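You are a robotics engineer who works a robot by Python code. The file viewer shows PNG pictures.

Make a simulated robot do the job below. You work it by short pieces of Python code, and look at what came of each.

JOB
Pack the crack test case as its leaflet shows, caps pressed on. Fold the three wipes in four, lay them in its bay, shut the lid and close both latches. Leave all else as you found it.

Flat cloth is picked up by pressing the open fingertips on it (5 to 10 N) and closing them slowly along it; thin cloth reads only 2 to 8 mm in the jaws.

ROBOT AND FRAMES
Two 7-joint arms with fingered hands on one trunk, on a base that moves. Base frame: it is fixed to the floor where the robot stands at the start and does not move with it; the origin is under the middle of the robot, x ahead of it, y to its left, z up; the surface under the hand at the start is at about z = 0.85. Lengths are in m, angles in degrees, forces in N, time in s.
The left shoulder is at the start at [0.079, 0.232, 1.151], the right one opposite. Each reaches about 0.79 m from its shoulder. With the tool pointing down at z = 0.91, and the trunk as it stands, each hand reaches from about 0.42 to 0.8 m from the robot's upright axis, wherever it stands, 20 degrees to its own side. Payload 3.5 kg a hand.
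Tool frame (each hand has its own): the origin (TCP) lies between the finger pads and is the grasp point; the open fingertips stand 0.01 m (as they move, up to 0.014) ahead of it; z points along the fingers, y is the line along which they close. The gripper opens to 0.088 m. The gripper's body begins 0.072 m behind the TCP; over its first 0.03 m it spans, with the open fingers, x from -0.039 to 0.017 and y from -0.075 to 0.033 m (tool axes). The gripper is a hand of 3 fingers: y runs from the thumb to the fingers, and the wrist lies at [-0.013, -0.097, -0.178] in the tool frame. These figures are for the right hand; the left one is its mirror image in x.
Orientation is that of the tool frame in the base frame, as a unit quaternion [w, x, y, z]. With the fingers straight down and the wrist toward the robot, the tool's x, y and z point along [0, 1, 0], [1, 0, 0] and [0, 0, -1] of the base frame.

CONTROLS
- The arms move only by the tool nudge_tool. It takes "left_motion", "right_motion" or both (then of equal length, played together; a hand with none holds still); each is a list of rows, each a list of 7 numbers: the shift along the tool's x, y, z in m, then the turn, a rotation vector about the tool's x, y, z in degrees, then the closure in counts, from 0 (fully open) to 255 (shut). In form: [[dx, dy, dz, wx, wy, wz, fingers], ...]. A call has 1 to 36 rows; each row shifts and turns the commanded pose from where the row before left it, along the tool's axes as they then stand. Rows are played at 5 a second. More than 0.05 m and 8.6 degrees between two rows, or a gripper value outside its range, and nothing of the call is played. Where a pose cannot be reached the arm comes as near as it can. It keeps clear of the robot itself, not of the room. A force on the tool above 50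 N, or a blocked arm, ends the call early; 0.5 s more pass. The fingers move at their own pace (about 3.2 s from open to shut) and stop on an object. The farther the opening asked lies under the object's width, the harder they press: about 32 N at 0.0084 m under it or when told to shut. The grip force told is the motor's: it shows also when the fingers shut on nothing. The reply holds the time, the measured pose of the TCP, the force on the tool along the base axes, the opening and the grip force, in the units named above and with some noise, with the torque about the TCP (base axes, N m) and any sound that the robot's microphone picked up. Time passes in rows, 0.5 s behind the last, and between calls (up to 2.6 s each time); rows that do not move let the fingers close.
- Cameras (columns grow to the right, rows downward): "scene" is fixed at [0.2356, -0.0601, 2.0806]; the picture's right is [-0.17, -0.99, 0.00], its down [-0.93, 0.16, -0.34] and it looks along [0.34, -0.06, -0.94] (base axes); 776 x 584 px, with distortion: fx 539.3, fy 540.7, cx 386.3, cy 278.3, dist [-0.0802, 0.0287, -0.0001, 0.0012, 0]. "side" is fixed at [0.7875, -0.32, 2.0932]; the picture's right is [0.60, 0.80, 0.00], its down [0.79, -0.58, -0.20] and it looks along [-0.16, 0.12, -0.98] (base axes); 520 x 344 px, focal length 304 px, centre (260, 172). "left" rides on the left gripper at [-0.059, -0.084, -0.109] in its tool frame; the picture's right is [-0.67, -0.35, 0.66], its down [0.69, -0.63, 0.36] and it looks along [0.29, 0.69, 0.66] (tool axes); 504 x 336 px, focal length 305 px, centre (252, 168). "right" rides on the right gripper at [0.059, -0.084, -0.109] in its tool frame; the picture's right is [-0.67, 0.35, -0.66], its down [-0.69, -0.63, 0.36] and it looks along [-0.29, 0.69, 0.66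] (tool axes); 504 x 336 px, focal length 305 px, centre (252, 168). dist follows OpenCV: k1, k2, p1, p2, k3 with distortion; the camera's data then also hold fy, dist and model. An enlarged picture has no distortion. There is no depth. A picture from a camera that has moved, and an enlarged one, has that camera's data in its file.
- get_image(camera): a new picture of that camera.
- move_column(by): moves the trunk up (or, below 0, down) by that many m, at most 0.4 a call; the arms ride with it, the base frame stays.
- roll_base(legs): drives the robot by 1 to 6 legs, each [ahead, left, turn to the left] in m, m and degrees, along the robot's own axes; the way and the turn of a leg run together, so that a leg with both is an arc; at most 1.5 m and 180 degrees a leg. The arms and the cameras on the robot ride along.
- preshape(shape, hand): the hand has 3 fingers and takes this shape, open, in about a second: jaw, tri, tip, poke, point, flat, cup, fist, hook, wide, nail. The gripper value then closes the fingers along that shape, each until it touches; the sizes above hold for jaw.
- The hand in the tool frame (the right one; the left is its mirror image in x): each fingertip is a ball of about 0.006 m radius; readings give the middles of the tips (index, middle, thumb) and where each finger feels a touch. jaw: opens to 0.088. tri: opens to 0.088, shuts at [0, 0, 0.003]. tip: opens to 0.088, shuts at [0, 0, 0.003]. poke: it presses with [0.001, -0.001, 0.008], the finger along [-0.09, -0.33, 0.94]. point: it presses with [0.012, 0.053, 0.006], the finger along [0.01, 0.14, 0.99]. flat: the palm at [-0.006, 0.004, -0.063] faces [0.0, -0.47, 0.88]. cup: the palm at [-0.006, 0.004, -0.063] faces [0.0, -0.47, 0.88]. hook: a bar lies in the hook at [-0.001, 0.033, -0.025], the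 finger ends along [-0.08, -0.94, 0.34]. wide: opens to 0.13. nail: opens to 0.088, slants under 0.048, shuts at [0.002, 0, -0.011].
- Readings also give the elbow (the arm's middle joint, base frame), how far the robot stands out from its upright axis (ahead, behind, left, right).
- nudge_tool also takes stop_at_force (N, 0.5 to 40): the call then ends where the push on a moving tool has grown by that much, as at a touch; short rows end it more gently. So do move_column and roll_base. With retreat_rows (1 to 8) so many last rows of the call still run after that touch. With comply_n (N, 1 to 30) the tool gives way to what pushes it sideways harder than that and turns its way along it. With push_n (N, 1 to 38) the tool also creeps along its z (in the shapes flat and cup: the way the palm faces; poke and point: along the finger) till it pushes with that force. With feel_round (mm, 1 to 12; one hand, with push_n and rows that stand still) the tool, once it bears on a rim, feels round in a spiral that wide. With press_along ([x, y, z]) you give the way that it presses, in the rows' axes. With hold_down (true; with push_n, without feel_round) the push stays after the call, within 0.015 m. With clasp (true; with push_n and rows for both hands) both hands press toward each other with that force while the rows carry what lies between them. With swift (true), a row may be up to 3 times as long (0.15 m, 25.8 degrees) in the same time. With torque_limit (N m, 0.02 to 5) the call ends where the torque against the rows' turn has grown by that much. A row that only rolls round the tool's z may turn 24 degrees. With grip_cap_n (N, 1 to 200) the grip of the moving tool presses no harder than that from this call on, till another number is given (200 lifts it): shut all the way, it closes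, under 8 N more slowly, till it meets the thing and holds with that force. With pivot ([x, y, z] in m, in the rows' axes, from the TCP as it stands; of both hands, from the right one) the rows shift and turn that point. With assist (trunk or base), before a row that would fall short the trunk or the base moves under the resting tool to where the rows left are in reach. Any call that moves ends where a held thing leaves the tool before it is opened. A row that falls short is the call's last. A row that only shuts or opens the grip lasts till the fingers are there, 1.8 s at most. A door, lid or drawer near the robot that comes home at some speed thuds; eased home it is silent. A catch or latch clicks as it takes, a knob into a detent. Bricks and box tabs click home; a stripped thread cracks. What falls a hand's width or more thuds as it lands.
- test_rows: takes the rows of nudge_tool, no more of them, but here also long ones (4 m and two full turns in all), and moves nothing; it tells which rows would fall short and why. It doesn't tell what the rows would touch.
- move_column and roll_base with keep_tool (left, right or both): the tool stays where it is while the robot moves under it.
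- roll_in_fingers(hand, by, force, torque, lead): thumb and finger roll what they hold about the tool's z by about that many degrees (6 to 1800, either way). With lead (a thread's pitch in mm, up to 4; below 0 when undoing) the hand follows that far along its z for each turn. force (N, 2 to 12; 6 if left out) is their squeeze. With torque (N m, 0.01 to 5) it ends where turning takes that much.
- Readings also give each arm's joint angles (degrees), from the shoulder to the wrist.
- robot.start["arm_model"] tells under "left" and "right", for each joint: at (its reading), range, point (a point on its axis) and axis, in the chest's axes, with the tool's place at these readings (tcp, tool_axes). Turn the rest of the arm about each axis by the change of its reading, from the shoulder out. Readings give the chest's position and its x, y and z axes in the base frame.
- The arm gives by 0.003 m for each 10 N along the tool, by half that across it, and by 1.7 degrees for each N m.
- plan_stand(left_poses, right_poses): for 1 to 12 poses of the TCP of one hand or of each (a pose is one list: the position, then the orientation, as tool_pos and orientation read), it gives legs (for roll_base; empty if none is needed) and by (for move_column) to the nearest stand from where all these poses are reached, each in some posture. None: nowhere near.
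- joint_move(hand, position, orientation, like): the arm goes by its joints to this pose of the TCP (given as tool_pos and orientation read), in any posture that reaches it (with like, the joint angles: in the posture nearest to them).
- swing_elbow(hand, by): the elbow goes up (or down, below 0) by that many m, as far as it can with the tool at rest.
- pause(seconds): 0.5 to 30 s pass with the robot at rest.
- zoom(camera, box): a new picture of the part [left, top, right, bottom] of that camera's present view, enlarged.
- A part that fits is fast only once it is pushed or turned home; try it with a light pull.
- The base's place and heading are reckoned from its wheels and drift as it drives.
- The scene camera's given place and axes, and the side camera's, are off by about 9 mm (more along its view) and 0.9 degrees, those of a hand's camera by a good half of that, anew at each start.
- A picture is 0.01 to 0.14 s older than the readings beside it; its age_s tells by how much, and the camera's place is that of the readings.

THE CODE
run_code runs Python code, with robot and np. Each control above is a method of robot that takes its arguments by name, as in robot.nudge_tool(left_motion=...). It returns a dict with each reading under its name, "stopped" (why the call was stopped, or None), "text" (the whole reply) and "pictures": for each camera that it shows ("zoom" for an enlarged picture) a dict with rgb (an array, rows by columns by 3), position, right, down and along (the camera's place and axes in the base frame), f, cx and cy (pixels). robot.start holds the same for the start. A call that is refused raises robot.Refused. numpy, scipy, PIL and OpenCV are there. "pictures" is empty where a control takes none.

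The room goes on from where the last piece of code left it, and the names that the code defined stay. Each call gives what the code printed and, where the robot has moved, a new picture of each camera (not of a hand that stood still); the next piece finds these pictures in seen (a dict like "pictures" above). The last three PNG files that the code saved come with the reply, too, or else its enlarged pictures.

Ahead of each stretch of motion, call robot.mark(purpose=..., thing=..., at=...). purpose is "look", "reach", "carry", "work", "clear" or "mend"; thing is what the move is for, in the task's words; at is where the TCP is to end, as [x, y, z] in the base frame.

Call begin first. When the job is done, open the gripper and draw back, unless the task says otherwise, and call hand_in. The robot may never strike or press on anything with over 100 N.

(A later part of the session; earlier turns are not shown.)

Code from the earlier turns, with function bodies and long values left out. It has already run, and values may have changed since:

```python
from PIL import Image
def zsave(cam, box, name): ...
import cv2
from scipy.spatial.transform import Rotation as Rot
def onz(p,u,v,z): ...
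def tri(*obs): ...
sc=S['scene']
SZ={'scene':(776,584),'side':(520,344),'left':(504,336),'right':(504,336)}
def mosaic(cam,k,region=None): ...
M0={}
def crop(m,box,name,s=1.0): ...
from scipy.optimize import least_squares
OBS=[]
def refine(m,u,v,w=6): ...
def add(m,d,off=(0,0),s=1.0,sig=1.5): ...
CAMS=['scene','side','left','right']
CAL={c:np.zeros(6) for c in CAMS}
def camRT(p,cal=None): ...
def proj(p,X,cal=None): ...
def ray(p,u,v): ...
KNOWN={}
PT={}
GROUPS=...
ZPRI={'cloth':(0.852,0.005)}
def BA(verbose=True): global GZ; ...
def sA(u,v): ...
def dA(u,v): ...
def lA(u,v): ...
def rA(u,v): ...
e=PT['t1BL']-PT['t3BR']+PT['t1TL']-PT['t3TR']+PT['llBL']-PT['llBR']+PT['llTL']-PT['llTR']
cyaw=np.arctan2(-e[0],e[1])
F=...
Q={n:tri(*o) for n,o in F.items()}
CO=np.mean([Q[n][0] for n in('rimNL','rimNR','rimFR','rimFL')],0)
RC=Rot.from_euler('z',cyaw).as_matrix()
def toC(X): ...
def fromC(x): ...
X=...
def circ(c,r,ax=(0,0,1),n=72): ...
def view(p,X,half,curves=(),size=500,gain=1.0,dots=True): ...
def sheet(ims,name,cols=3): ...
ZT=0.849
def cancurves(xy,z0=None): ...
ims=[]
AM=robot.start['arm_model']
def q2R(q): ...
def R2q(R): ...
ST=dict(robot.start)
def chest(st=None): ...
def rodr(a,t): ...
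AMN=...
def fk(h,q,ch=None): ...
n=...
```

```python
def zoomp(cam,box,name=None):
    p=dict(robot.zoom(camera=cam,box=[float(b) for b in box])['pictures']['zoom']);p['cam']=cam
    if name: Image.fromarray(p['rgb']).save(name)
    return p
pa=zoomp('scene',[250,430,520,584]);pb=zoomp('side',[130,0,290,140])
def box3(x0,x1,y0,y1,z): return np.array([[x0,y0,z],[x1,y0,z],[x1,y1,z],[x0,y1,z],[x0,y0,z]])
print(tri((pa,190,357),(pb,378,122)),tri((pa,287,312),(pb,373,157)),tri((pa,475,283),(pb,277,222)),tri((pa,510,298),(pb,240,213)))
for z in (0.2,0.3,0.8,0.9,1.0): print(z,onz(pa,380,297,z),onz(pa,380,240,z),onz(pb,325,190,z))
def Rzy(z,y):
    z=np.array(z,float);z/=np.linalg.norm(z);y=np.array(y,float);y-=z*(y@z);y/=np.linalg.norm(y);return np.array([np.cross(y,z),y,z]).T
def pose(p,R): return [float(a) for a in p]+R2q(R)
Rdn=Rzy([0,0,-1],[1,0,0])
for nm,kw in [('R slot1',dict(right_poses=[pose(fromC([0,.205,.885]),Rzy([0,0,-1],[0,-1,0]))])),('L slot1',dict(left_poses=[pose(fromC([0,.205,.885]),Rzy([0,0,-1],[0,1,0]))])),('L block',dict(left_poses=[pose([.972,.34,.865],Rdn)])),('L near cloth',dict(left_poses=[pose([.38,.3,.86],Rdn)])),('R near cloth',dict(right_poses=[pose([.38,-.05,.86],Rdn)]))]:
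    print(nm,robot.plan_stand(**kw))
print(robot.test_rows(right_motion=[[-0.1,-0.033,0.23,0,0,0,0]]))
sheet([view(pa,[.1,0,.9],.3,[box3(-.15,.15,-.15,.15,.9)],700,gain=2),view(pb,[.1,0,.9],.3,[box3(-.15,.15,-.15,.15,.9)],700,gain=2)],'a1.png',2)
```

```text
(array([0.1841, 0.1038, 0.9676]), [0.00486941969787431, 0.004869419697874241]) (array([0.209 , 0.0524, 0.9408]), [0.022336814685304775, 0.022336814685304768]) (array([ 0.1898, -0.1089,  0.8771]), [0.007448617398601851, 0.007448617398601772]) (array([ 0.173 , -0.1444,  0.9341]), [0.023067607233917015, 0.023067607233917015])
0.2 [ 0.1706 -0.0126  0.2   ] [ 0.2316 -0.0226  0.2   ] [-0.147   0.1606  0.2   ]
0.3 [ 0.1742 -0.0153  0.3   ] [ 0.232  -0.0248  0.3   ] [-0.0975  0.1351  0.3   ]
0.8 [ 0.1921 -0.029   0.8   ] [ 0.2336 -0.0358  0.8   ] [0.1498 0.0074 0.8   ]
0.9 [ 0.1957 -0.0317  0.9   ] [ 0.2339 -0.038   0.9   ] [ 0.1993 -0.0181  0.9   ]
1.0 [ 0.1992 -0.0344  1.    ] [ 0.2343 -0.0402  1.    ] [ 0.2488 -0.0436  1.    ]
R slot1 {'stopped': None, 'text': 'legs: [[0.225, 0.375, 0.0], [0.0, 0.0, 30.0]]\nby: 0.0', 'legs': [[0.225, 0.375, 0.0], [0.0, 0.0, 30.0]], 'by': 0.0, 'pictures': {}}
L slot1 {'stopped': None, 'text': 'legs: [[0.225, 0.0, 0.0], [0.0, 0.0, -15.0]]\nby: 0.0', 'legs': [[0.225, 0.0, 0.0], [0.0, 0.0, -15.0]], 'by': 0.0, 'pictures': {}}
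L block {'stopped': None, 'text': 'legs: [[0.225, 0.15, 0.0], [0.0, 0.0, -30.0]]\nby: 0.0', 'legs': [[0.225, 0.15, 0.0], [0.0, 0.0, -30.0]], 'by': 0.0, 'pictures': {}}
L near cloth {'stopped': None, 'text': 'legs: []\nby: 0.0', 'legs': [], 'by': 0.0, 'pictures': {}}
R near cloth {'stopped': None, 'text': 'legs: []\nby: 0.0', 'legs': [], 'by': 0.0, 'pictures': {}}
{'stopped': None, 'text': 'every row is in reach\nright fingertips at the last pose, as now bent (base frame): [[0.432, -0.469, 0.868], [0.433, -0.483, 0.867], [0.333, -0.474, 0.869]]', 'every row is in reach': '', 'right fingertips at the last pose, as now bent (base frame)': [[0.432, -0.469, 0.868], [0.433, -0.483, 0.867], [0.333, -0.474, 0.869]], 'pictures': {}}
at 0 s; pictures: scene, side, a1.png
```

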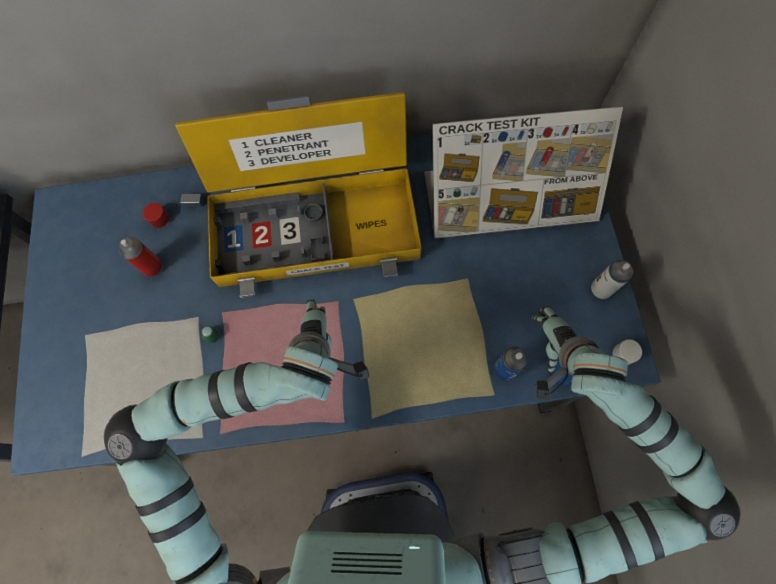

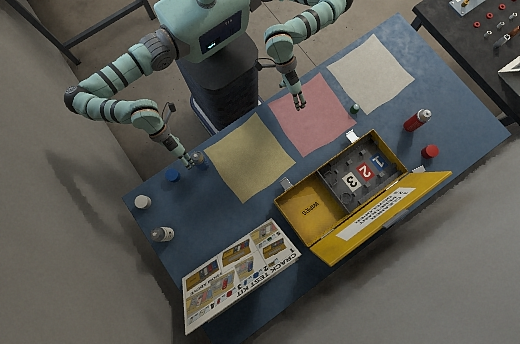

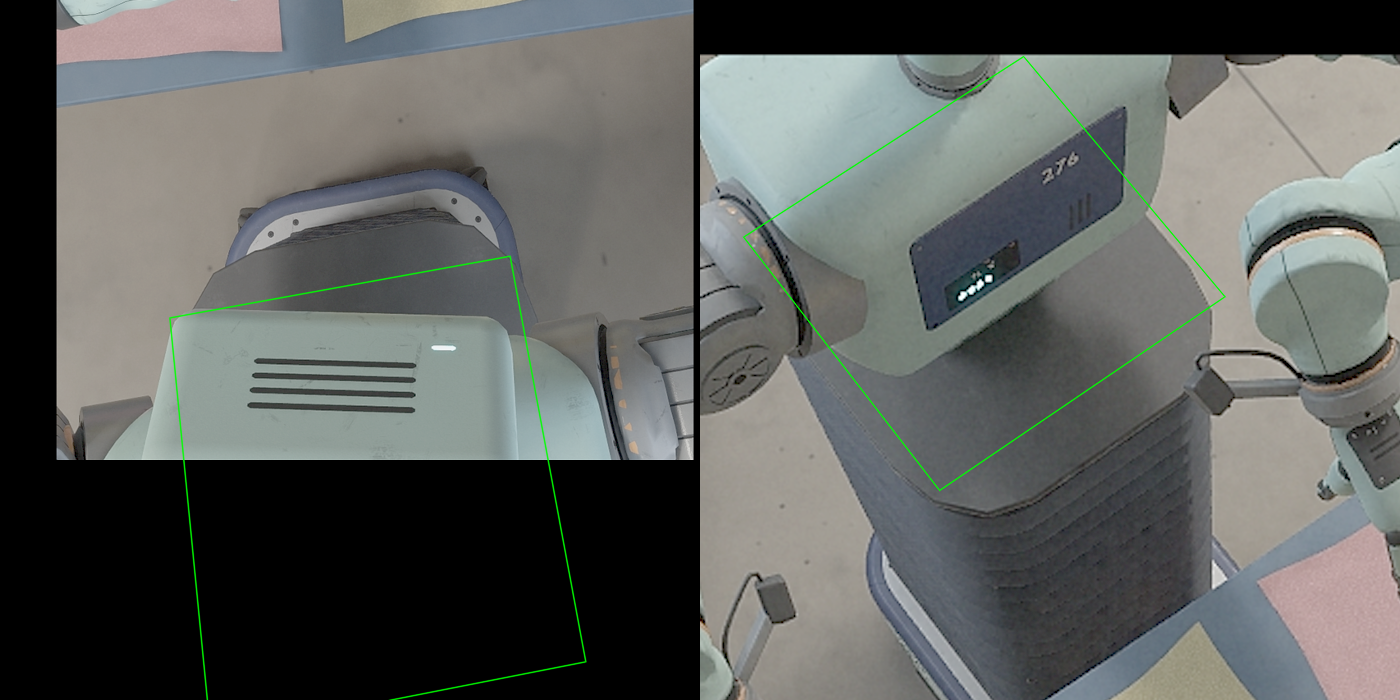

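```python
def cur(h,st=None):
    st=st or ST
    return np.array(st[h+'_tool_pos'],float),q2R(st[h+'_orientation'])
def rel(p0,R0,p1,R1,g):
    return [*map(float,R0.T@(np.array(p1)-p0)),*map(float,np.degrees(Rot.from_matrix(R0.T@R1).as_rotvec())),int(round(g))]
def testp(h,*poses,g=0):
    p0,R0=cur(h);rows=[]
    for p,R in poses:
        rows.append(rel(p0,R0,p,R,g));p0,R0=np.array(p,float),R
    return robot.test_rows(**{h+'_motion':rows})['text']
for x in (0.62,0.66,0.70,0.74,0.78,0.82):
    print(x,testp('left',([x,0.33,.885],Rzy([0,0,-1],[0,1,0]))));print()
```

```text
0.62 every row is in reach
left fingertips at the last pose, as now bent (base frame): [[0.624, 0.38, 0.884], [0.61, 0.381, 0.883], [0.619, 0.281, 0.885]]

0.66 every row is in reach
left fingertips at the last pose, as now bent (base frame): [[0.664, 0.38, 0.884], [0.65, 0.381, 0.883], [0.659, 0.281, 0.885]]

0.7 left hand would fall short: row 1 (row 1: the arm is stretched; short by 0.025 m and 5.0 degrees; the last pose is in reach with the trunk moved by -0.15 m; with assist the robot looks for a place from which the rows are in reach)
left fingertips at the last pose, as now bent (base frame): [[0.704, 0.38, 0.884], [0.69, 0.381, 0.883], [0.699, 0.281, 0.885]]

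0.74 left hand would fall short: row 1 (row 1: the arm is stretched; short by 0.07 m and 13.0 degrees; the last pose is in reach with the trunk moved by -0.15 m; with assist the robot looks for a place from which the rows are in reach)
left fingertips at the last pose, as now bent (base frame): [[0.744, 0.38, 0.884], [0.73, 0.381, 0.883], [0.739, 0.281, 0.885]]

0.78 left hand would fall short: row 1 (row 1: the arm is stretched; short by 0.112 m and 20.0 degrees; no clear posture reaches the last pose from here; it does with the base 0.1 m ahead and 0.0 to the left and the trunk moved by -0.15; with assist the robot looks for a place from which the rows are in reach)
left fingertips at the last pose, as now bent (base frame): [[0.784, 0.38, 0.884], [0.77, 0.381, 0.883], [0.779, 0.281, 0.885]]

0.82 left hand would fall short: row 1 (row 1: the arm is stretched; short by 0.154 m and 27.0 degrees; no clear posture reaches the last pose from here; it does with the base 0.2 m ahead and 0.0 to the left; with assist the robot looks for a place from which the rows are in reach)
left fingertips at the last pose, as now bent (base frame): [[0.824, 0.38, 0.884], [0.81, 0.381, 0.883], [0.819, 0.281, 0.885]]
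at 0 s; pictures: scene, side
```

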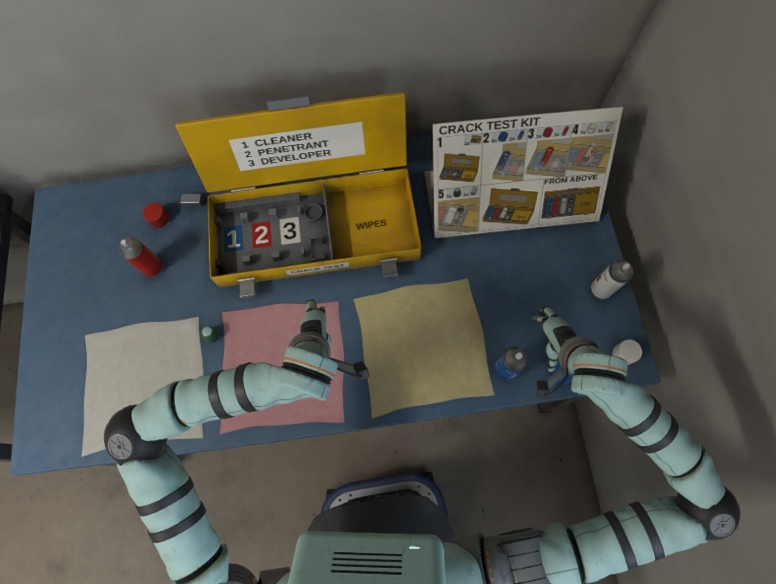

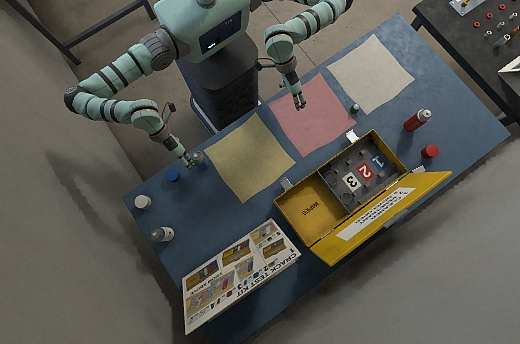

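```python
def tips(h,st=None):
    st=st or ST
    p,R=cur(h,st);return p+np.array(st[h+'_fingertips'])@R.T
def ballcurves(p,Xs,r=0.006):
    o=camRT(p)[1];return [circ(X,r,X-o,36) for X in Xs]
ims=[]
for h in('right','left'):
    T=tips(h)
    for c in('scene','side'): ims.append(view(M0[c],cur(h)[0]+[0,0,.02],0.09,ballcurves(M0[c],T),gain=1.5))
    ims.append(view(M0[h],T[0],0.03,ballcurves(M0[h],T),gain=1.8))
sheet(ims,'a1.png')
ims=[]
for h in('right','left'):
    p,R=cur(h)
    for c in('scene','side'): ims.append(view(M0[c],p+R@[0,0,-.09],0.05,[],700,gain=1.8))
sheet(ims,'a2.png',2)
```

```text
at 0 s; pictures: a1.png, a2.png
```

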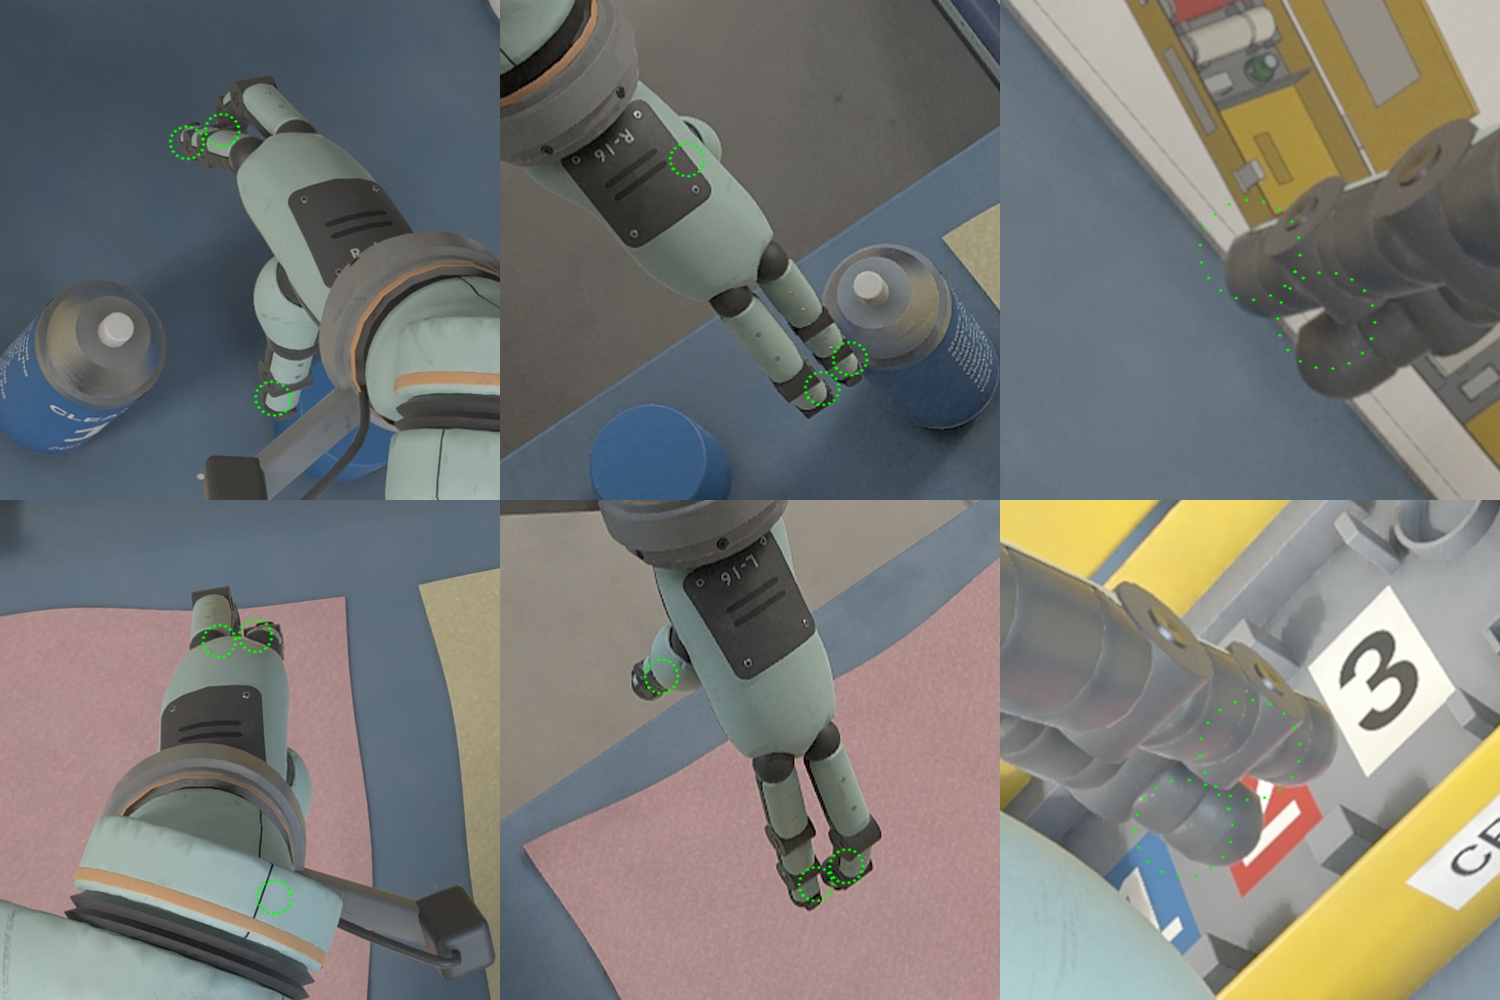

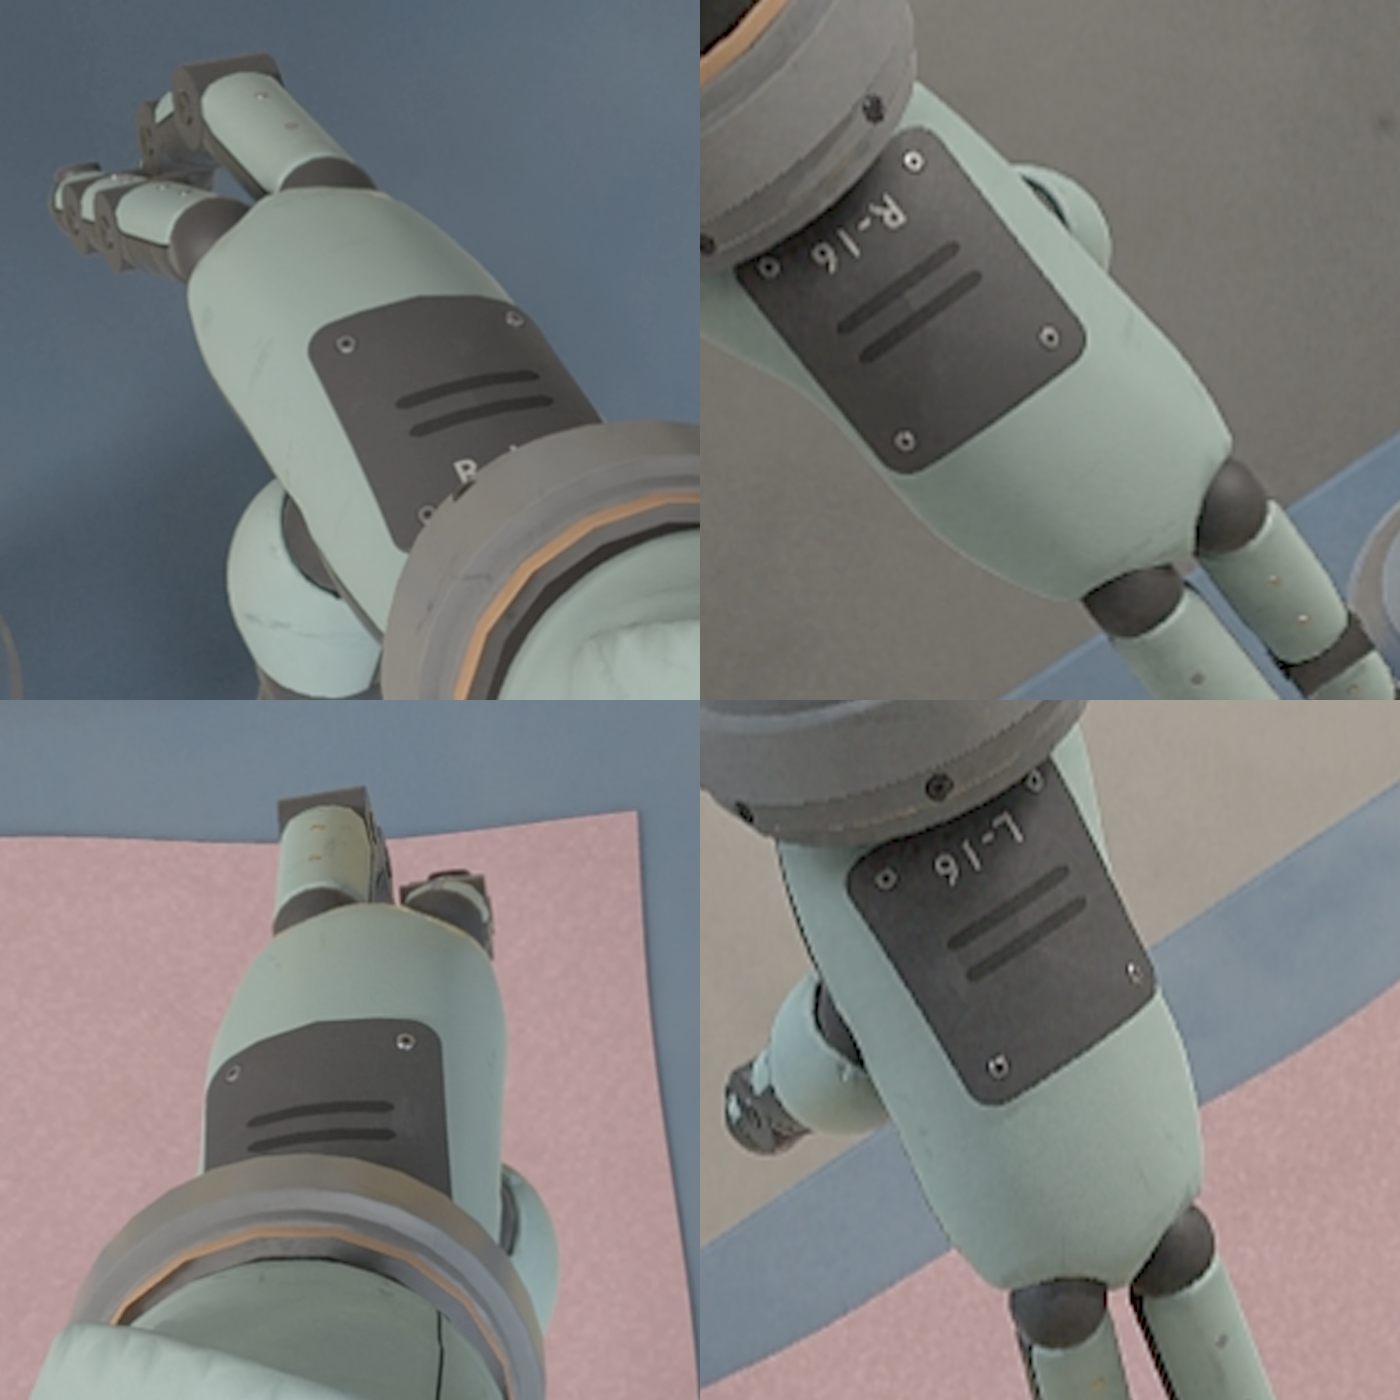

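```python
def unview(p,X,half,size,u,v):
    R,o=camRT(p);dist=(np.array(X)-o)@R[:,2]
    c=proj(p,np.array(X));h=half/dist*p['f'];s=size/(2*h)
    return c[0]-h+u/s,c[1]-h+v/s
TOBS=[] # (pic, name or xyz in right-hand tool frame, hand, p, R, stand, u, v, sig)
def addtool(pic,h,d,X,half,size,sig=1.5,st=None,stand=0):
    p,R=cur(h,st)
    for n,(u,v) in d.items():
        uu,vv=unview(pic,X,half,size,u,v)
        if n in('index','middle','thumb'):
            x=np.array((st or ST)[h+'_fingertips'][('index','middle','thumb').index(n)])*([1,1,1] if h=='right' else [-1,1,1])
            TOBS.append((pic,x,h,p,R,stand,uu,vv,sig))
        else: TOBS.append((pic,n,h,p,R,stand,uu,vv,sig))
addtool(M0['right'],'right',dict(index=(272,272),middle=(345,350)),tips('right')[0],.03,500,sig=4)
addtool(M0['left'],'left',dict(index=(290,240),middle=(213,318)),tips('left')[0],.03,500,sig=4)
for h,c,d in [('right','scene',dict(A=(346,344),B=(514,318),C=(426,514))),('right','side',dict(A=(349,336),B=(205,440),C=(213,160),D=(69,267))),('left','scene',dict(A=(405,341),B=(233,373))),('left','side',dict(A=(298,366),B=(434,272),C=(185,178),D=(335,78)))]:
    p,R=cur(h);addtool(M0[c],h,d,p+R@[0,0,-.09],.05,700,sig=1.5)
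TP={'A':np.array([0,0,-.09]),'B':np.array([-.02,0,-.09]),'C':np.array([0,-.02,-.11]),'D':np.array([-.02,-.02,-.11])}
DRIFT={0:np.zeros(3)};STAND=0
def Tk(d):
    c,s=np.cos(d[2]),np.sin(d[2]);return np.array([[c,-s,0],[s,c,0],[0,0,1]]),np.array([d[0],d[1],0])
def camRT(p,cal=None,dr=None):
    cal=CAL[p['cam']] if cal is None else cal
    if 'R0' not in p:
        R=np.array([p['right'],p['down'],p['along']],float).T
        U,_,Vt=np.linalg.svd(R);p['R0']=U@Vt
    R=p['R0'];R1,o=R@Rot.from_rotvec(cal[3:]).as_matrix(),np.array(p['position'])+R@cal[:3]
    if p['cam'] in('left','right'):
        A,t=Tk(DRIFT[p.get('stand',0)] if dr is None else dr);return A@R1,A@o+t
    return R1,o
def proj(p,X,cal=None,dr=None):
    R,o=camRT(p,cal,dr);q=(np.atleast_2d(X)-o)@R
    uv=q[:,:2]/q[:,2:]*p['f']+[p['cx'],p['cy']]
    return uv if np.ndim(X)>1 else uv[0]
def BA(verbose=True):
    global GZ,SD
    names=sorted({o[1] for o in OBS if sum(1 for q in OBS if q[1]==o[1])>1 or o[1] in KNOWN})
    ob=[o for o in OBS if o[1] in names]
    for n in names:
        if n not in PT: PT[n]=np.array(KNOWN[n][0]) if n in KNOWN else tri(*[(o[0],o[2],o[3]) for o in ob if o[1]==n])[0]
    gs=list(GROUPS);tn=list(TP);ks=[k for k in DRIFT if k!=0]
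    a=24+3*len(names);b=a+len(gs);c_=b+3*len(tn)
    x0=np.concatenate([CAL[c] for c in CAMS]+[PT[n] for n in names]+[[np.mean([PT[n][2] for n in GROUPS[g] if n in PT]) for g in gs]]+[TP[n] for n in tn]+[DRIFT[k] for k in ks])
    idx={n:i for i,n in enumerate(names)}
    pics={}
    for o in ob: pics.setdefault(id(o[0]),[]).append(o)
    ob=[o for l in pics.values() for o in l]
    pk=[(l[0][0],np.array([idx[o[1]] for o in l]),np.array([o[2:4] for o in l]),np.array([o[4] for o in l])) for l in pics.values()]
    def f(x):
        P=x[24:a].reshape(-1,3);gz=x[a:b];tp=dict(zip(tn,x[b:c_].reshape(-1,3)));dr=dict(zip(ks,x[c_:].reshape(-1,3)));dr[0]=np.zeros(3)
        r=[]
        for p,ii,uv,sg in pk:
            k=CAMS.index(p['cam'])
            r.append(((proj(p,P[ii],x[6*k:6*k+6],dr[p.get('stand',0)])-uv)/sg[:,None]).ravel())
        for p,n,h,tp0,tR,sk,u,v,sg in TOBS:
            k=CAMS.index(p['cam']);xt=(tp[n] if isinstance(n,str) else n)*([1,1,1] if h=='right' else [-1,1,1])
            A,t=Tk(dr[sk]);r.append((proj(p,A@(tp0+tR@xt)+t,x[6*k:6*k+6],dr[sk])-[u,v])/sg)
        for k,c in enumerate(CAMS):
            s=1 if k<2 else 0.55
            r.append(x[6*k:6*k+6]/(s*np.array([.006,.006,.012,.010,.010,.010])))
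        for g,z in zip(gs,gz):
            r.append(np.array([(P[idx[n],2]-z)/(0.0006 if g!='table' else 0.002) for n in GROUPS[g] if n in idx]))
            if g in ZPRI: r.append([(z-ZPRI[g][0])/ZPRI[g][1]])
        for n,(X,s) in KNOWN.items():
            if n in idx: r.append((P[idx[n]]-X)/s)
        for k in ks: r.append(dr[k]/[.05,.05,.05])
        return np.concatenate(r)
    s=least_squares(f,x0,x_scale=0.01,loss='soft_l1',f_scale=2.0)
    x=s.x
    for k,c in enumerate(CAMS): CAL[c]=x[6*k:6*k+6].copy()
    for n in names: PT[n]=x[24+3*idx[n]:27+3*idx[n]].copy()
    GZ=dict(zip(gs,map(float,x[a:b])))
    for n,v in zip(tn,x[b:c_].reshape(-1,3)): TP[n]=v.copy()
    for k,v in zip(ks,x[c_:].reshape(-1,3)): DRIFT[k]=v.copy()
    sd=np.sqrt(np.diag(np.linalg.inv(s.jac.T@s.jac)))
    rr=f(x);r=rr[:2*len(ob)].reshape(-1,2);r2=rr[2*len(ob):2*len(ob)+2*len(TOBS)].reshape(-1,2)
    SD={n:sd[24+3*idx[n]:27+3*idx[n]] for n in names}
    if verbose:
        for c in CAMS: print(c,CAL[c][:3]*1000,np.degrees(CAL[c][3:]))
        print('rms',np.sqrt((r**2).mean()),np.sqrt((r2**2).mean()),GZ)
        print([(o[0]['cam'],o[1],np.round(e*o[4],1)) for o,e in zip(ob,r) if np.linalg.norm(e)>1.5])
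        print([(o[0]['cam'],o[1],o[2],np.round(e*o[8],1)) for o,e in zip(TOBS,r2) if np.linalg.norm(e)>1.5])
old={n:PT[n].copy() for n in PT}
BA()
for n in('nozB','nozW','capW','nozR','capR','t1BL','t3BR','loupe','yFL'): print(n,PT[n],(PT[n]-old[n])*1000,SD[n]*1000)
print(TP)
```

```text
scene [ 1.465  -4.2431 -0.4124] [-0.1411 -0.8548  0.2849]
side [ 0.9573  3.2941 -3.3759] [-0.2566 -0.2966  0.4399]
left [-5.4868 -1.0348 -4.8959] [ 0.176  -0.0621 -0.0966]
right [-8.086  -2.8458 -2.3893] [-0.0514 -0.0645 -0.0204]
rms 0.1991620327196681 0.26420572607842463 {'cloth': 0.8511124776856965, 'tile': 0.8574129304785475, 'noz': 1.0086330558827592, 'cap': 0.8891054343015634, 'table': 0.8475699059604692}
[]
[]
nozB [ 0.4164 -0.3472  1.0086] [1.0378 3.7374 0.4328] [2.1279 1.0927 3.0953]
nozW [ 0.5647 -0.6242  1.0086] [0.5002 3.187  0.2898] [2.9697 2.5545 3.0862]
capW [ 0.4024 -0.631   0.8891] [0.3391 3.7748 0.0314] [2.4231 2.7691 3.6871]
nozR [0.8111 0.454  1.0087] [4.1504 4.8553 0.3676] [3.4948 3.7966 3.0886]
capR [0.9456 0.4365 0.8891] [4.4896 4.7371 0.0212] [4.3272 3.9334 3.6833]
t1BL [0.8163 0.269  0.8574] [3.5689 4.449  0.0324] [3.6967 2.8266 3.4349]
t3BR [0.8112 0.0773 0.8575] [ 2.9859  3.8914 -0.0074] [3.7693 1.8122 3.4237]
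loupe [0.6118 0.3146 0.8896] [3.1253 4.9684 0.2285] [2.7671 2.947  3.5874]
yFL [ 0.6438 -0.0304  0.8511] [ 2.3104  4.0156 -0.0628] [3.0831 1.1539 3.4805]
{'A': array([ 0.0049,  0.001 , -0.0947]), 'B': array([-0.0201,  0.0008, -0.0936]), 'C': array([ 0.0049, -0.0269, -0.1073]), 'D': array([-0.0199, -0.0247, -0.111 ])}
at 0 s; pictures: none, as the robot has not moved
```

```python
def Rz(a): return Rot.from_euler('z',a,degrees=True).as_matrix()
def Ry(a): return Rot.from_euler('y',a,degrees=True).as_matrix()
def Rx(a): return Rot.from_euler('x',a,degrees=True).as_matrix()
CH0=chest(robot.start);B0=np.array(robot.start['robot x, y, heading'])
def chest_at(b,ch=None,bref=None):
    cp,cR=ch or CH0;bref=B0 if bref is None else bref
    A=Rz(b[2]-bref[2]);return A@(cp-[bref[0],bref[1],0])+[b[0],b[1],0],A@cR
def swivel(pts):
    s,e,w=pts[1],pts[3],pts[5];n=(w-s)/np.linalg.norm(w-s)
    d=np.array([0,0,-1.]);d-=n*(d@n);d/=np.linalg.norm(d);v=e-s;v-=n*(v@n)
    return np.degrees(np.arctan2(np.cross(d,v)@n,d@v))
def ik(h,p,R,q0,ch=None,sw=None,it=60):
    q=np.array(q0,float);rng=AMN[h]['rng']
    for _ in range(it):
        p1,R1,pts,axs=fk(h,q,ch)
        e=np.concatenate([np.array(p)-p1,0.2*Rot.from_matrix(R@R1.T).as_rotvec()])
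        J=np.vstack([np.cross(axs,p1-pts).T,0.2*axs.T])
        if sw is not None:
            s0=swivel(pts);g=np.zeros(7)
            for i in range(4):
                qq=q.copy();qq[i]+=0.1;g[i]=((swivel(fk(h,qq,ch)[2])-s0+180)%360-180)/0.1
            J=np.vstack([J,0.03*g]);e=np.append(e,0.03*np.radians((sw-s0+180)%360-180))
        if np.linalg.norm(e)<1e-4: break
        dq=J.T@np.linalg.solve(J@J.T+1e-5*np.eye(len(e)),e)
        dq*=min(1,0.25/np.abs(dq).max())
        q=np.clip(q+np.degrees(dq),rng[:,0],rng[:,1])
    p1,R1,pts,axs=fk(h,q,ch)
    return q,np.linalg.norm(p1-p),np.degrees(np.linalg.norm(Rot.from_matrix(R@R1.T).as_rotvec())),pts
def slerp(R0,R1,t): return R0@Rot.from_rotvec(t*Rot.from_matrix(R0.T@R1).as_rotvec()).as_matrix()
def sim(h,keys,q=None,sw=None,start=None,b0=None):
    q=np.array(ST[h+'_joint angles'] if q is None else q,float)
    p0,R0=start or cur(h);b0=np.array(ST['robot x, y, heading'] if b0 is None else b0)
    for nm,p,R,b in keys:
        b=b0 if b is None else np.array(b,float);n=12;worst=0;mg=999
        # interpolate in the robot's own frame
        l0=Rz(-b0[2])@(p0-[b0[0],b0[1],0]),Rz(-b0[2])@R0;l1=Rz(-b[2])@(np.array(p)-[b[0],b[1],0]),Rz(-b[2])@R
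        ch=chest_at(b)
        for t in np.linspace(0,1,n+1)[1:]:
            pp=Rz(b[2])@(l0[0]*(1-t)+l1[0]*t)+[b[0],b[1],0];RR=Rz(b[2])@slerp(l0[1],l1[1],t)
            q,ep,er,pts=ik(h,pp,RR,q,ch,sw);worst=max(worst,ep+er*0.0035)
            rng=AMN[h]['rng'];mg=min(mg,np.min(np.minimum(q-rng[:,0],rng[:,1]-q)))
        print(f'{nm:12s}',np.round(q),'err %.3f marg %.0f sw %.0f'%(worst,mg,swivel(pts)),'elb',np.round(pts[3],2),'wr',np.round(pts[5],3))
        p0,R0,b0=np.array(p,float),R,b
    return q
def Rtop(yaw): return Rz(yaw)@Rdn      # fingers down, thumb->fingers heading yaw
def Rside(h,psi,pitch):               # z heading psi, pitched down, camera on top
    z=Rz(psi)@Ry(pitch)@[1,0,0];return Rzy(z,Rz(psi)@[0,-1 if h=='right' else 1,0])
def Rlay(h,pitch,roll=0):             # can laid along the case's x, cap toward the hinge
    return RC@Rx(roll)@Ry(90)@Rside(h,0,pitch)
print(swivel(fk('right',ST['right_joint angles'])[2]),swivel(fk('left',ST['left_joint angles'])[2]))
cB=PT['nozB']
for sw in (None,50,80):
  print('sw',sw)
  sim('right',[('cap',[.383,-.474,.872],Rtop(-20),None),('capon',[*cB[:2],1.0],Rtop(-20),None),('side',[*cB[:2],.93],Rside('right',60,10),None),('lift',[.45,-.33,1.05],Rside('right',50,10),None),
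   ('over',fromC([-.05,.205,1.02]),Rlay('right',10,-20),[.105,.45,30]),('slot1',fromC([-.005,.205,.883]),Rlay('right',10,-20),None),('slot1 r0',fromC([-.005,.205,.883]),Rlay('right',10,0),None),('slot1 r20',fromC([-.005,.205,.883]),Rlay('right',10,20),None)],sw=sw)
```

```text
-82.07085910383823 95.08850613462432
sw None
cap          [-13.  61.  22. 124.  70. -87.  63.] err 0.000 marg 16 sw -68 elb [ 0.01 -0.51  1.  ] wr [ 0.288 -0.453  1.05 ]
capon        [  23.   89.   -1.  136.   96. -106.  105.] err 0.000 marg 8 sw -84 elb [ 0.13 -0.54  1.13] wr [ 0.321 -0.326  1.178]
side         [-10.  22.  30. 122. 101. -55.  49.] err 0.000 marg 8 sw -35 elb [-0.02 -0.37  0.86] wr [ 0.244 -0.452  0.948]
lift         [  2.  30.  31. 137.  72. -65.  96.] err 0.000 marg 7 sw -30 elb [ 0.05 -0.4   0.87] wr [ 0.262 -0.404  1.068]
over         [ 120.   58. -147.   62.  151. -129.  170.] err 0.036 marg 0 sw -151 elb [0.57 0.28 1.26] wr [0.807 0.393 1.153]
slot1        [  88.   41. -138.   21.  147. -121.  153.] err 0.000 marg 1 sw -157 elb [0.58 0.33 1.1 ] wr [0.852 0.392 1.016]
slot1 r0     [  96.   56. -133.   40.  146. -105.  147.] err 0.000 marg 10 sw -148 elb [0.59 0.27 1.16] wr [0.85  0.337 1.06 ]
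slot1 r20    [  95.   66. -125.   45.  150.  -96.  134.] err 0.000 marg 14 sw -140 elb [0.58 0.22 1.18] wr [0.849 0.27  1.083]
sw 50
cap          [ 170.   16.  -16.    2.  163. -164. -172.] err 1.497 marg 0 sw 118 elb [ 0.14 -0.13  1.44] wr [ 0.244 -0.045  1.694]
capon        [ 170.    6.   -6.    2.  120. -110. -172.] err 1.403 marg 0 sw 118 elb [ 0.13 -0.08  1.42] wr [0.236 0.05  1.654]
side         [ 170.   17.  -15.    2.  135. -148. -172.] err 1.376 marg 0 sw 121 elb [ 0.14 -0.13  1.44] wr [ 0.245 -0.055  1.697]
lift         [ 170.   31.  -12.    2.  151. -160. -172.] err 1.405 marg 0 sw 154 elb [ 0.14 -0.2   1.46] wr [ 0.246 -0.189  1.723]
over         [ 170.   24.   -0.    2.  131. -118. -172.] err 1.427 marg 0 sw 149 elb [0.31 0.37 1.45] wr [0.377 0.464 1.714]
slot1        [ 170.   14.   22.    2.  119.  -99. -172.] err 1.636 marg 0 sw 155 elb [0.29 0.4  1.44] wr [0.33  0.541 1.69 ]
slot1 r0     [ 170.   22.  -31.    2.  164. -164. -172.] err 1.597 marg 0 sw 113 elb [0.3  0.39 1.45] wr [0.366 0.485 1.709]
slot1 r20    [ 170.   29.   11.    2.  160. -127. -172.] err 1.589 marg 0 sw 173 elb [0.32 0.34 1.46] wr [0.404 0.418 1.722]
sw 80
cap          [  47.   73.   54.   11.  164. -164.  172.] err 1.003 marg 0 sw -117 elb [ 0.19 -0.52  1.1 ] wr [ 0.304 -0.778  1.078]
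capon        [ 170.   11.  -17.    2.  162. -164. -172.] err 1.373 marg 0 sw 111 elb [ 0.13 -0.1   1.43] wr [0.241 0.007 1.674]
side         [ 170.   15.  -17.    2.  104. -117. -172.] err 1.343 marg 0 sw 116 elb [ 0.14 -0.12  1.44] wr [ 0.244 -0.032  1.689]
lift         [ 170.   31.   -6.    2.  156. -163. -172.] err 1.398 marg 0 sw 160 elb [ 0.14 -0.21  1.46] wr [ 0.246 -0.192  1.723]
over         [ 170.   29.   -4.    2.  137. -119. -172.] err 1.443 marg 0 sw 157 elb [0.32 0.35 1.46] wr [0.401 0.423 1.721]
slot1        [ 170.   26.   14.    2.  134. -104. -172.] err 1.643 marg 0 sw 168 elb [0.32 0.35 1.46] wr [0.388 0.447 1.718]
slot1 r0     [ 170.   18.  -37.    2.  164. -164. -172.] err 1.634 marg 0 sw 99 elb [0.29 0.41 1.44] wr [0.342 0.524 1.697]
slot1 r20    [ 170.   31.   13.    2.  158. -122. -172.] err 1.615 marg 0 sw -179 elb [0.33 0.33 1.46] wr [0.412 0.402 1.723]
at 0 s; pictures: none, as the robot has not moved
```

```python
rs=np.random.RandomState(0)
def allik(h,p,R,b,sws,j6=-1):
    ch=chest_at(b);out=[];rng=AMN[h]['rng']
    for sw in sws:
        best=None
        for k in range(6):
            q0=np.array([60,70,(-30 if h=='right' else -30),70,[120,60,0,-60,-120,150][k],80*j6,[120,60,0,-60,-120,0][k]],float)
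            q,ep,er,pts=ik(h,p,R,q0,ch,sw,it=40)
            if ep<1e-3 and er<.3 and abs((swivel(pts)-sw+180)%360-180)<2 and q[5]*j6>0: best=q;break
        out.append((sw,None if best is None else np.round(best).astype(int).tolist()))
    return out
for b in ([.105,.45,30],[.105,.40,45]):
  for roll in (0,20):
    print(b,roll)
    for j6 in(-1,1):
        for o in allik('right',fromC([-.005,.205,.883]),Rlay('right',10,roll),b,(-30,-60,-90,-120),j6): print('  ',o)
```

```text
[0.105, 0.45, 30] 0
   (-30, [62, 42, 1, 39, 62, -157, 160])
   (-60, [65, 51, -29, 40, 90, -152, 167])
   (-90, [73, 58, -62, 40, 109, -137, 163])
   (-120, [86, 60, -99, 40, 127, -120, 156])
   (-30, [62, 42, 1, 39, 106, 157, -156])
   (-60, [65, 51, -29, 40, 143, 152, -141])
   (-90, None)
   (-120, [86, 60, -99, 40, -134, 120, -106])
[0.105, 0.45, 30] 20
   (-30, [58, 48, 6, 44, 79, -154, 156])
   (-60, [60, 58, -23, 44, 100, -141, 156])
   (-90, [69, 67, -58, 45, 118, -123, 151])
   (-120, [85, 69, -99, 45, 136, -105, 141])
   (-30, [58, 48, 6, 44, 129, 154, -154])
   (-60, None)
   (-90, [69, 67, -58, 45, -148, 123, -115])
   (-120, [85, 69, -99, 45, -111, 105, -105])
[0.105, 0.4, 45] 0
   (-30, None)
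   (-60, None)
   (-90, None)
   (-120, [77, 83, -93, 61, 129, -120, 167])
   (-30, None)
   (-60, None)
   (-90, None)
   (-120, [77, 83, -93, 61, -133, 120, -95])
[0.105, 0.4, 45] 20
   (-30, None)
   (-60, None)
   (-90, [37, 83, -29, 63, 122, -128, 163])
   (-120, [72, 92, -88, 64, 134, -103, 150])
   (-30, None)
   (-60, [31, 69, 3, 62, 161, 157, -138])
   (-90, [37, 83, -29, 63, -148, 128, -108])
   (-120, [72, 92, -88, 64, -110, 103, -94])
at 0 s; pictures: none, as the robot has not moved
```

```python
GR={'left':0,'right':0}
def g_of(w): return int(np.clip(round(255*(1-w/0.088)),0,255))
def W2R(p,R=None):   # true world -> reckoned frame
    A,t=Tk(DRIFT[STAND]);return (A.T@(np.array(p,float)-t),None if R is None else A.T@R)
def curW(h,st=None):
    p,R=cur(h,st);A,t=Tk(DRIFT[STAND]);return A@p+t,A@R
def dense(start,wps,blend):
    # wps: (p,R,g); polyline with rounded corners
    P=[np.array(start[0],float)]+[np.array(w[0],float) for w in wps];Rs=[start[1]]+[w[1] for w in wps];G=[start[2]]+[w[2] for w in wps]
    L=[max(np.linalg.norm(P[i+1]-P[i]),np.linalg.norm(Rot.from_matrix(Rs[i].T@Rs[i+1]).as_rotvec())*0.3,1e-5) for i in range(len(wps))]
    def at(i,t): return P[i]*(1-t)+P[i+1]*t,slerp(Rs[i],Rs[i+1],t),G[i]*(1-t)+G[i+1]*t
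    def mix(a,b,t): return a[0]*(1-t)+b[0]*t,slerp(a[1],b[1],t),a[2]*(1-t)+b[2]*t
    bl=[0]+[min(blend,L[i]*0.48,L[i+1]*0.48) for i in range(len(L)-1)]+[0]
    out=[]
    for i in range(len(L)):
        for t in np.linspace(bl[i]/L[i],1-bl[i+1]/L[i],25): out.append(at(i,t))
        if i<len(L)-1 and bl[i+1]>0:
            a,b,c=at(i,1-bl[i+1]/L[i]),at(i,1),at(i+1,bl[i+1]/L[i+1])
            for t in np.linspace(0,1,15)[1:-1]: out.append(mix(mix(a,b,t),mix(b,c,t),t))
    return out
def plan(h,wps,v=0.04,w=7.5,blend=0.05,n=None,start=None,ease=True):
    p0,R0=start or curW(h)
    ww=[];R=R0;g=GR[h]
    for x in wps:
        R=x[1] if len(x)>1 and x[1] is not None else R;g=x[2] if len(x)>2 and x[2] is not None else g
        ww.append((x[0],R,g))
    D=dense((p0,R0,GR[h]),ww,blend)
    c=[0]
    for a,b in zip(D[:-1],D[1:]):
        c.append(c[-1]+max(np.linalg.norm(b[0]-a[0])/v,np.degrees(np.linalg.norm(Rot.from_matrix(a[1].T@b[1]).as_rotvec()))/w,abs(b[2]-a[2])/16,1e-9))
    c=np.array(c);T=c[-1]
    ramp=[0.4,0.75] if ease and T>1.5 else []
    if n is None: n=max(1,int(np.ceil(T-2*sum(ramp)-1e-6))+2*len(ramp),2*len(ramp))
    wt=np.ones(n)
    if n>=2*len(ramp):
        for i,r in enumerate(ramp): wt[i]=r;wt[-1-i]=r
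    s=np.cumsum(wt)/wt.sum()*T
    out=[]
    for x in s:
        i=min(np.searchsorted(c,x,side='right')-1,len(D)-2);t=np.clip((x-c[i])/(c[i+1]-c[i]),0,1)
        out.append((D[i][0]*(1-t)+D[i+1][0]*t,slerp(D[i][1],D[i+1][1],t),D[i][2]*(1-t)+D[i+1][2]*t))
    return out
def torows(h,poses,start=None):
    p0,R0=start or curW(h);rows=[]
    for p,R,g in poses:
        rows.append(rel(p0,R0,p,R,g));p0,R0=np.array(p,float),R
    return rows
def upd(r,hands=('left','right'),show=True):
    global LAST
    LAST=r
    for k,v in r.items():
        if k not in('pictures','text'): ST[k]=v
    if show:
        print('t',r.get('time'),'stopped:',r.get('stopped'))
        for h in hands:
            print(' ',h,'pos',np.round(curW(h)[0],4),'F',ST[h+'_ft_force'],'M',ST[h+'_moment'],'open',ST[h+'_opening'],'grip',ST[h+'_grip_force'],'q',ST[h+'_joint angles'],'elb',ST[h+'_elbow'])
        std=('time','left_','right_','trunk travel','robot x','stands out','chest ')
        ex=[l for l in r['text'].split('\n') if not l.startswith(std) or 'touch' in l]
        if ex: print('  >>',' | '.join(ex))
    return r
def run(rows,test=True,**kw):
    # rows: dict hand -> rows
    args={h+'_motion':r for h,r in rows.items()}
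    if test:
        t=robot.test_rows(**args)['text']
        if 'every row is in reach' not in t: raise RuntimeError(t)
    r=robot.nudge_tool(**args,**kw)
    for h in rows: GR[h]=rows[h][-1][6]
    return upd(r,list(rows))
def go(h,wps,v=0.04,w=7.5,blend=0.05,n=None,hold=0,test=True,ease=True,**kw):
    rows=torows(h,plan(h,wps,v,w,blend,n,ease=ease));rows+=[[0,0,0,0,0,0,rows[-1][6]]]*hold
    assert len(rows)<=36,len(rows)
    return run({h:rows},test,**kw)
def go2(wl,wr,v=0.04,w=7.5,blend=0.05,n=None,hold=0,test=True,**kw):
    n=n or max(len(plan('left',wl,v,w,blend)),len(plan('right',wr,v,w,blend)))
    rows={h:torows(h,plan(h,x,v,w,blend,n)) for h,x in(('left',wl),('right',wr))}
    for h in rows: rows[h]+=[[0,0,0,0,0,0,rows[h][-1][6]]]*hold
    assert len(rows['left'])<=36,len(rows['left'])
    return run(rows,test,**kw)
def grip(h,g,n=1,**kw): return run({h:[[0,0,0,0,0,0,g]]*n},False,**kw)
def mark(purpose,thing,at): robot.mark(purpose=purpose,thing=thing,at=[float(a) for a in W2R(at)[0]])
def snap(cam,k=3,region=None):
    m=mosaic(cam,k,region);m['stand']=STAND;return m
def zat(cam,X,half,name=None):
    # one enlarged picture round a world point
    p=dict(robot.get_image(camera=cam)['pictures'][cam]);p['cam']=cam;p['stand']=STAND
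    R,o=camRT(p);q=(np.array(X)-o)@R;x,y=q[:2]/q[2]
    if cam=='scene':
        r2=x*x+y*y;d=1-0.0802*r2+0.0287*r2*r2;x,y=x*d,y*d
    W,H=SZ[cam];u,v=x*p['f']+p['cx'],y*p['f']+p['cy'];hh=min(H/2,max(half/q[2]*p['f'],H/12));hw=hh*W/H
    u=np.clip(u,hw,W-hw);v=np.clip(v,hh,H-hh)
    z=zoomp(cam,[u-hw,v-hh,u+hw,v+hh],name);z['stand']=STAND;return z
PT['capB']=onz(M0['side'],430,1050,0.889);print(PT['capB'])
Rc=Rtop(-20)
mark('reach','blue cap',[*PT['capB'][:2],.872])
go('right',[([*PT['capB'][:2],1.0],Rc,g_of(.072)),([*PT['capB'][:2],0.935],Rc)])
```

```text
[ 0.3837 -0.4733  0.889 ]
t 2.5 stopped: None
  right pos [ 0.382  -0.4726  0.9374] F [-1.1, -1.3, 0.9] M [0.25, -0.16, 0.12] open 0.0728 grip 0.1 q [-12.1, 66.5, 31.9, 127.4, 84.2, -97.4, 68.7] elb [0.021, -0.523, 1.025]
  >> right joints allow a turn about the tool's z of: [60.0, -120.0]
at 3 s; pictures: scene, right, side
```

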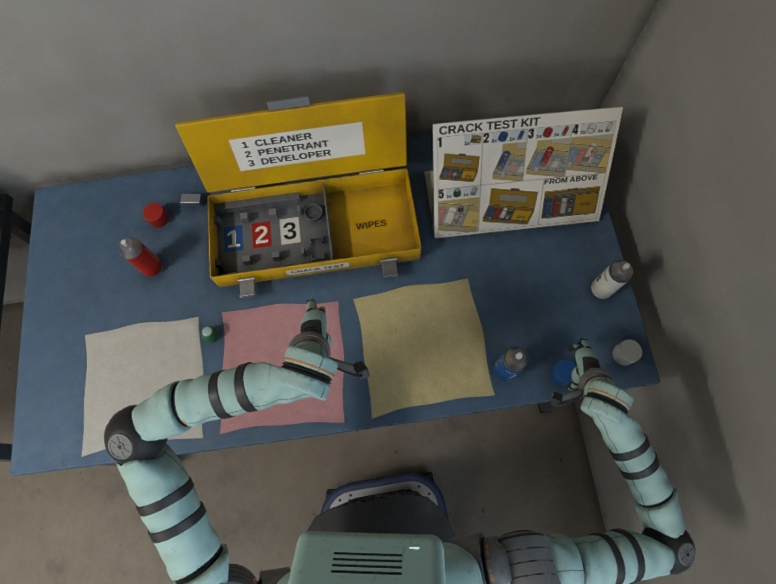

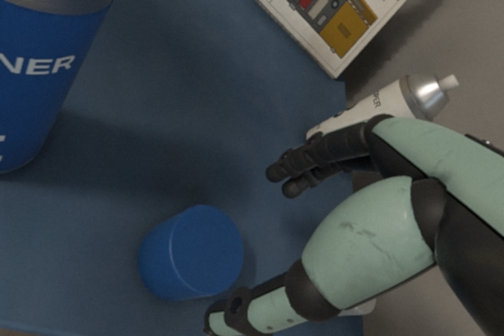

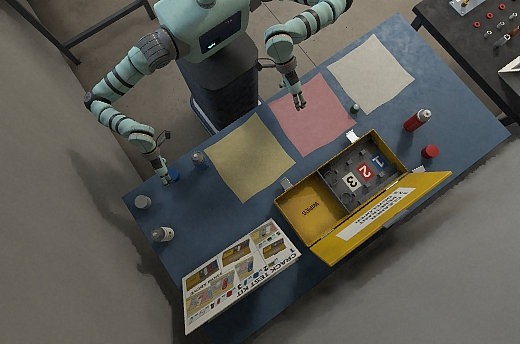

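```python
r=robot.get_image(camera='right');print(r['text']);print({k:v for k,v in r['pictures']['right'].items() if k!='rgb'})
print(LAST['text'])
print({k:v for k,v in LAST['pictures']['right'].items() if k!='rgb'})
m1=snap('right',3)
def capc(xy,z0=None,r=.0255):
    z0=ZT if z0 is None else z0
    return [circ([*xy[:2],z],r) for z in (z0,z0+.04)]
Image.fromarray(m1['rgb']).save('a1.png')
X=[*PT['capB'][:2],.87]
s1=zat('scene',X,.1);d1=zat('side',X,.1)
sheet([view(m1,X,.045,capc(PT['capB']),gain=1.6),view(s1,X,.045,capc(PT['capB']),gain=1.6),view(d1,X,.045,capc(PT['capB']),gain=1.6),view(m1,[*PT['nozW'][:2],.95],.09,cancurves(PT['nozW'][:2]),gain=1.6),view(m1,[*PT['nozB'][:2],.9],.07,cancurves(PT['nozB'][:2]),gain=1.6),view(m1,PT['lfBR'],.05,[PT['lfBR']],gain=1.6)],'a2.png')
```

```text
taken
{'position': array([ 0.3248, -0.3889,  1.0464]), 'right': array([ 0.0977, -0.7498,  0.6545]), 'down': array([-0.8262, -0.4277, -0.3668]), 'along': array([ 0.5549, -0.5049, -0.6612]), 'f': 304.8, 'cx': 252.0, 'cy': 168.0, 'age_s': 0.042}
time: 2.5
left_tool_pos: [0.4875, 0.0268, 1.1437]
left_orientation: [-0.001, 0.707, 0.707, 0.0]
left_ft_force: [0.0, 0.3, 0.5]
left_moment: [-0.03, 0.06, 0.03]
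left_opening: 0.0876
left_grip_force: 0.1
left_shape: jaw
left_fingertips: [[-0.0053, 0.049, 0.0013], [0.0085, 0.0498, 0.003], [0.0, -0.0498, 0.0014]]
left_joint angles: [112.6, 46.8, -63.5, 105.4, 117.2, -119.7, 122.2]
left_elbow: [0.348, 0.318, 1.259]
right_tool_pos: [0.382, -0.4726, 0.9374]
right_orientation: [-0.001, 0.819, 0.574, 0.001]
right_ft_force: [-1.1, -1.3, 0.9]
right_moment: [0.25, -0.16, 0.12]
right_opening: 0.0728
right_grip_force: 0.1
right_shape: jaw
right_fingertips: [[0.0047, 0.0426, 0.0042], [-0.0087, 0.0427, 0.0028], [-0.0001, -0.0435, 0.0028]]
right_joint angles: [-12.1, 66.5, 31.9, 127.4, 84.2, -97.4, 68.7]
right_elbow: [0.021, -0.523, 1.025]
right joints allow a turn about the tool's z of: [60.0, -120.0]
trunk travel left (down, up): [-0.211, 0.244]
robot x, y, heading: [0.0041, -0.0006, -0.1]
stands out: [0.55, 0.23, 0.38, 0.59]
chest position: [0.0204, -0.0015, 1.1327]
chest axes: [[0.9871, 0.0002, -0.16], [0.0, 1.0, 0.0014], [0.16, -0.0013, 0.9871]]
Traceback (most recent call last):
  File "code20", line 4, in <module>
    print({k:v for k,v in LAST['pictures']['right'].items() if k!='rgb'})
                          ~~~~~~~~~~~~~~~~^^^^^^^^^
KeyError: 'right'
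at 3 s; pictures: none, as the robot has not moved
```

```python
m1=snap('right',3)
def capc(xy,z0=None,r=.0255):
    z0=ZT if z0 is None else z0
    return [circ([*xy[:2],z],r) for z in (z0,z0+.04)]
Image.fromarray(m1['rgb']).save('a1.png')
X=[*PT['capB'][:2],.87]
s1=zat('scene',X,.1);d1=zat('side',X,.1)
sheet([view(m1,X,.045,capc(PT['capB']),gain=1.6),view(s1,X,.045,capc(PT['capB']),gain=1.6),view(d1,X,.045,capc(PT['capB']),gain=1.6),view(m1,[*PT['nozW'][:2],.95],.09,cancurves(PT['nozW'][:2]),gain=1.6),view(m1,[*PT['nozB'][:2],.9],.07,cancurves(PT['nozB'][:2]),gain=1.6),view(m1,PT['lfBR'],.05,[PT['lfBR']],gain=1.6)],'a2.png')
print(fk('right',ST['right_joint angles'])[0],cur('right')[0])
```

```text
[ 0.3796 -0.4716  0.9408] [ 0.382  -0.4726  0.9374]
at 3 s; pictures: a1.png, a2.png
```

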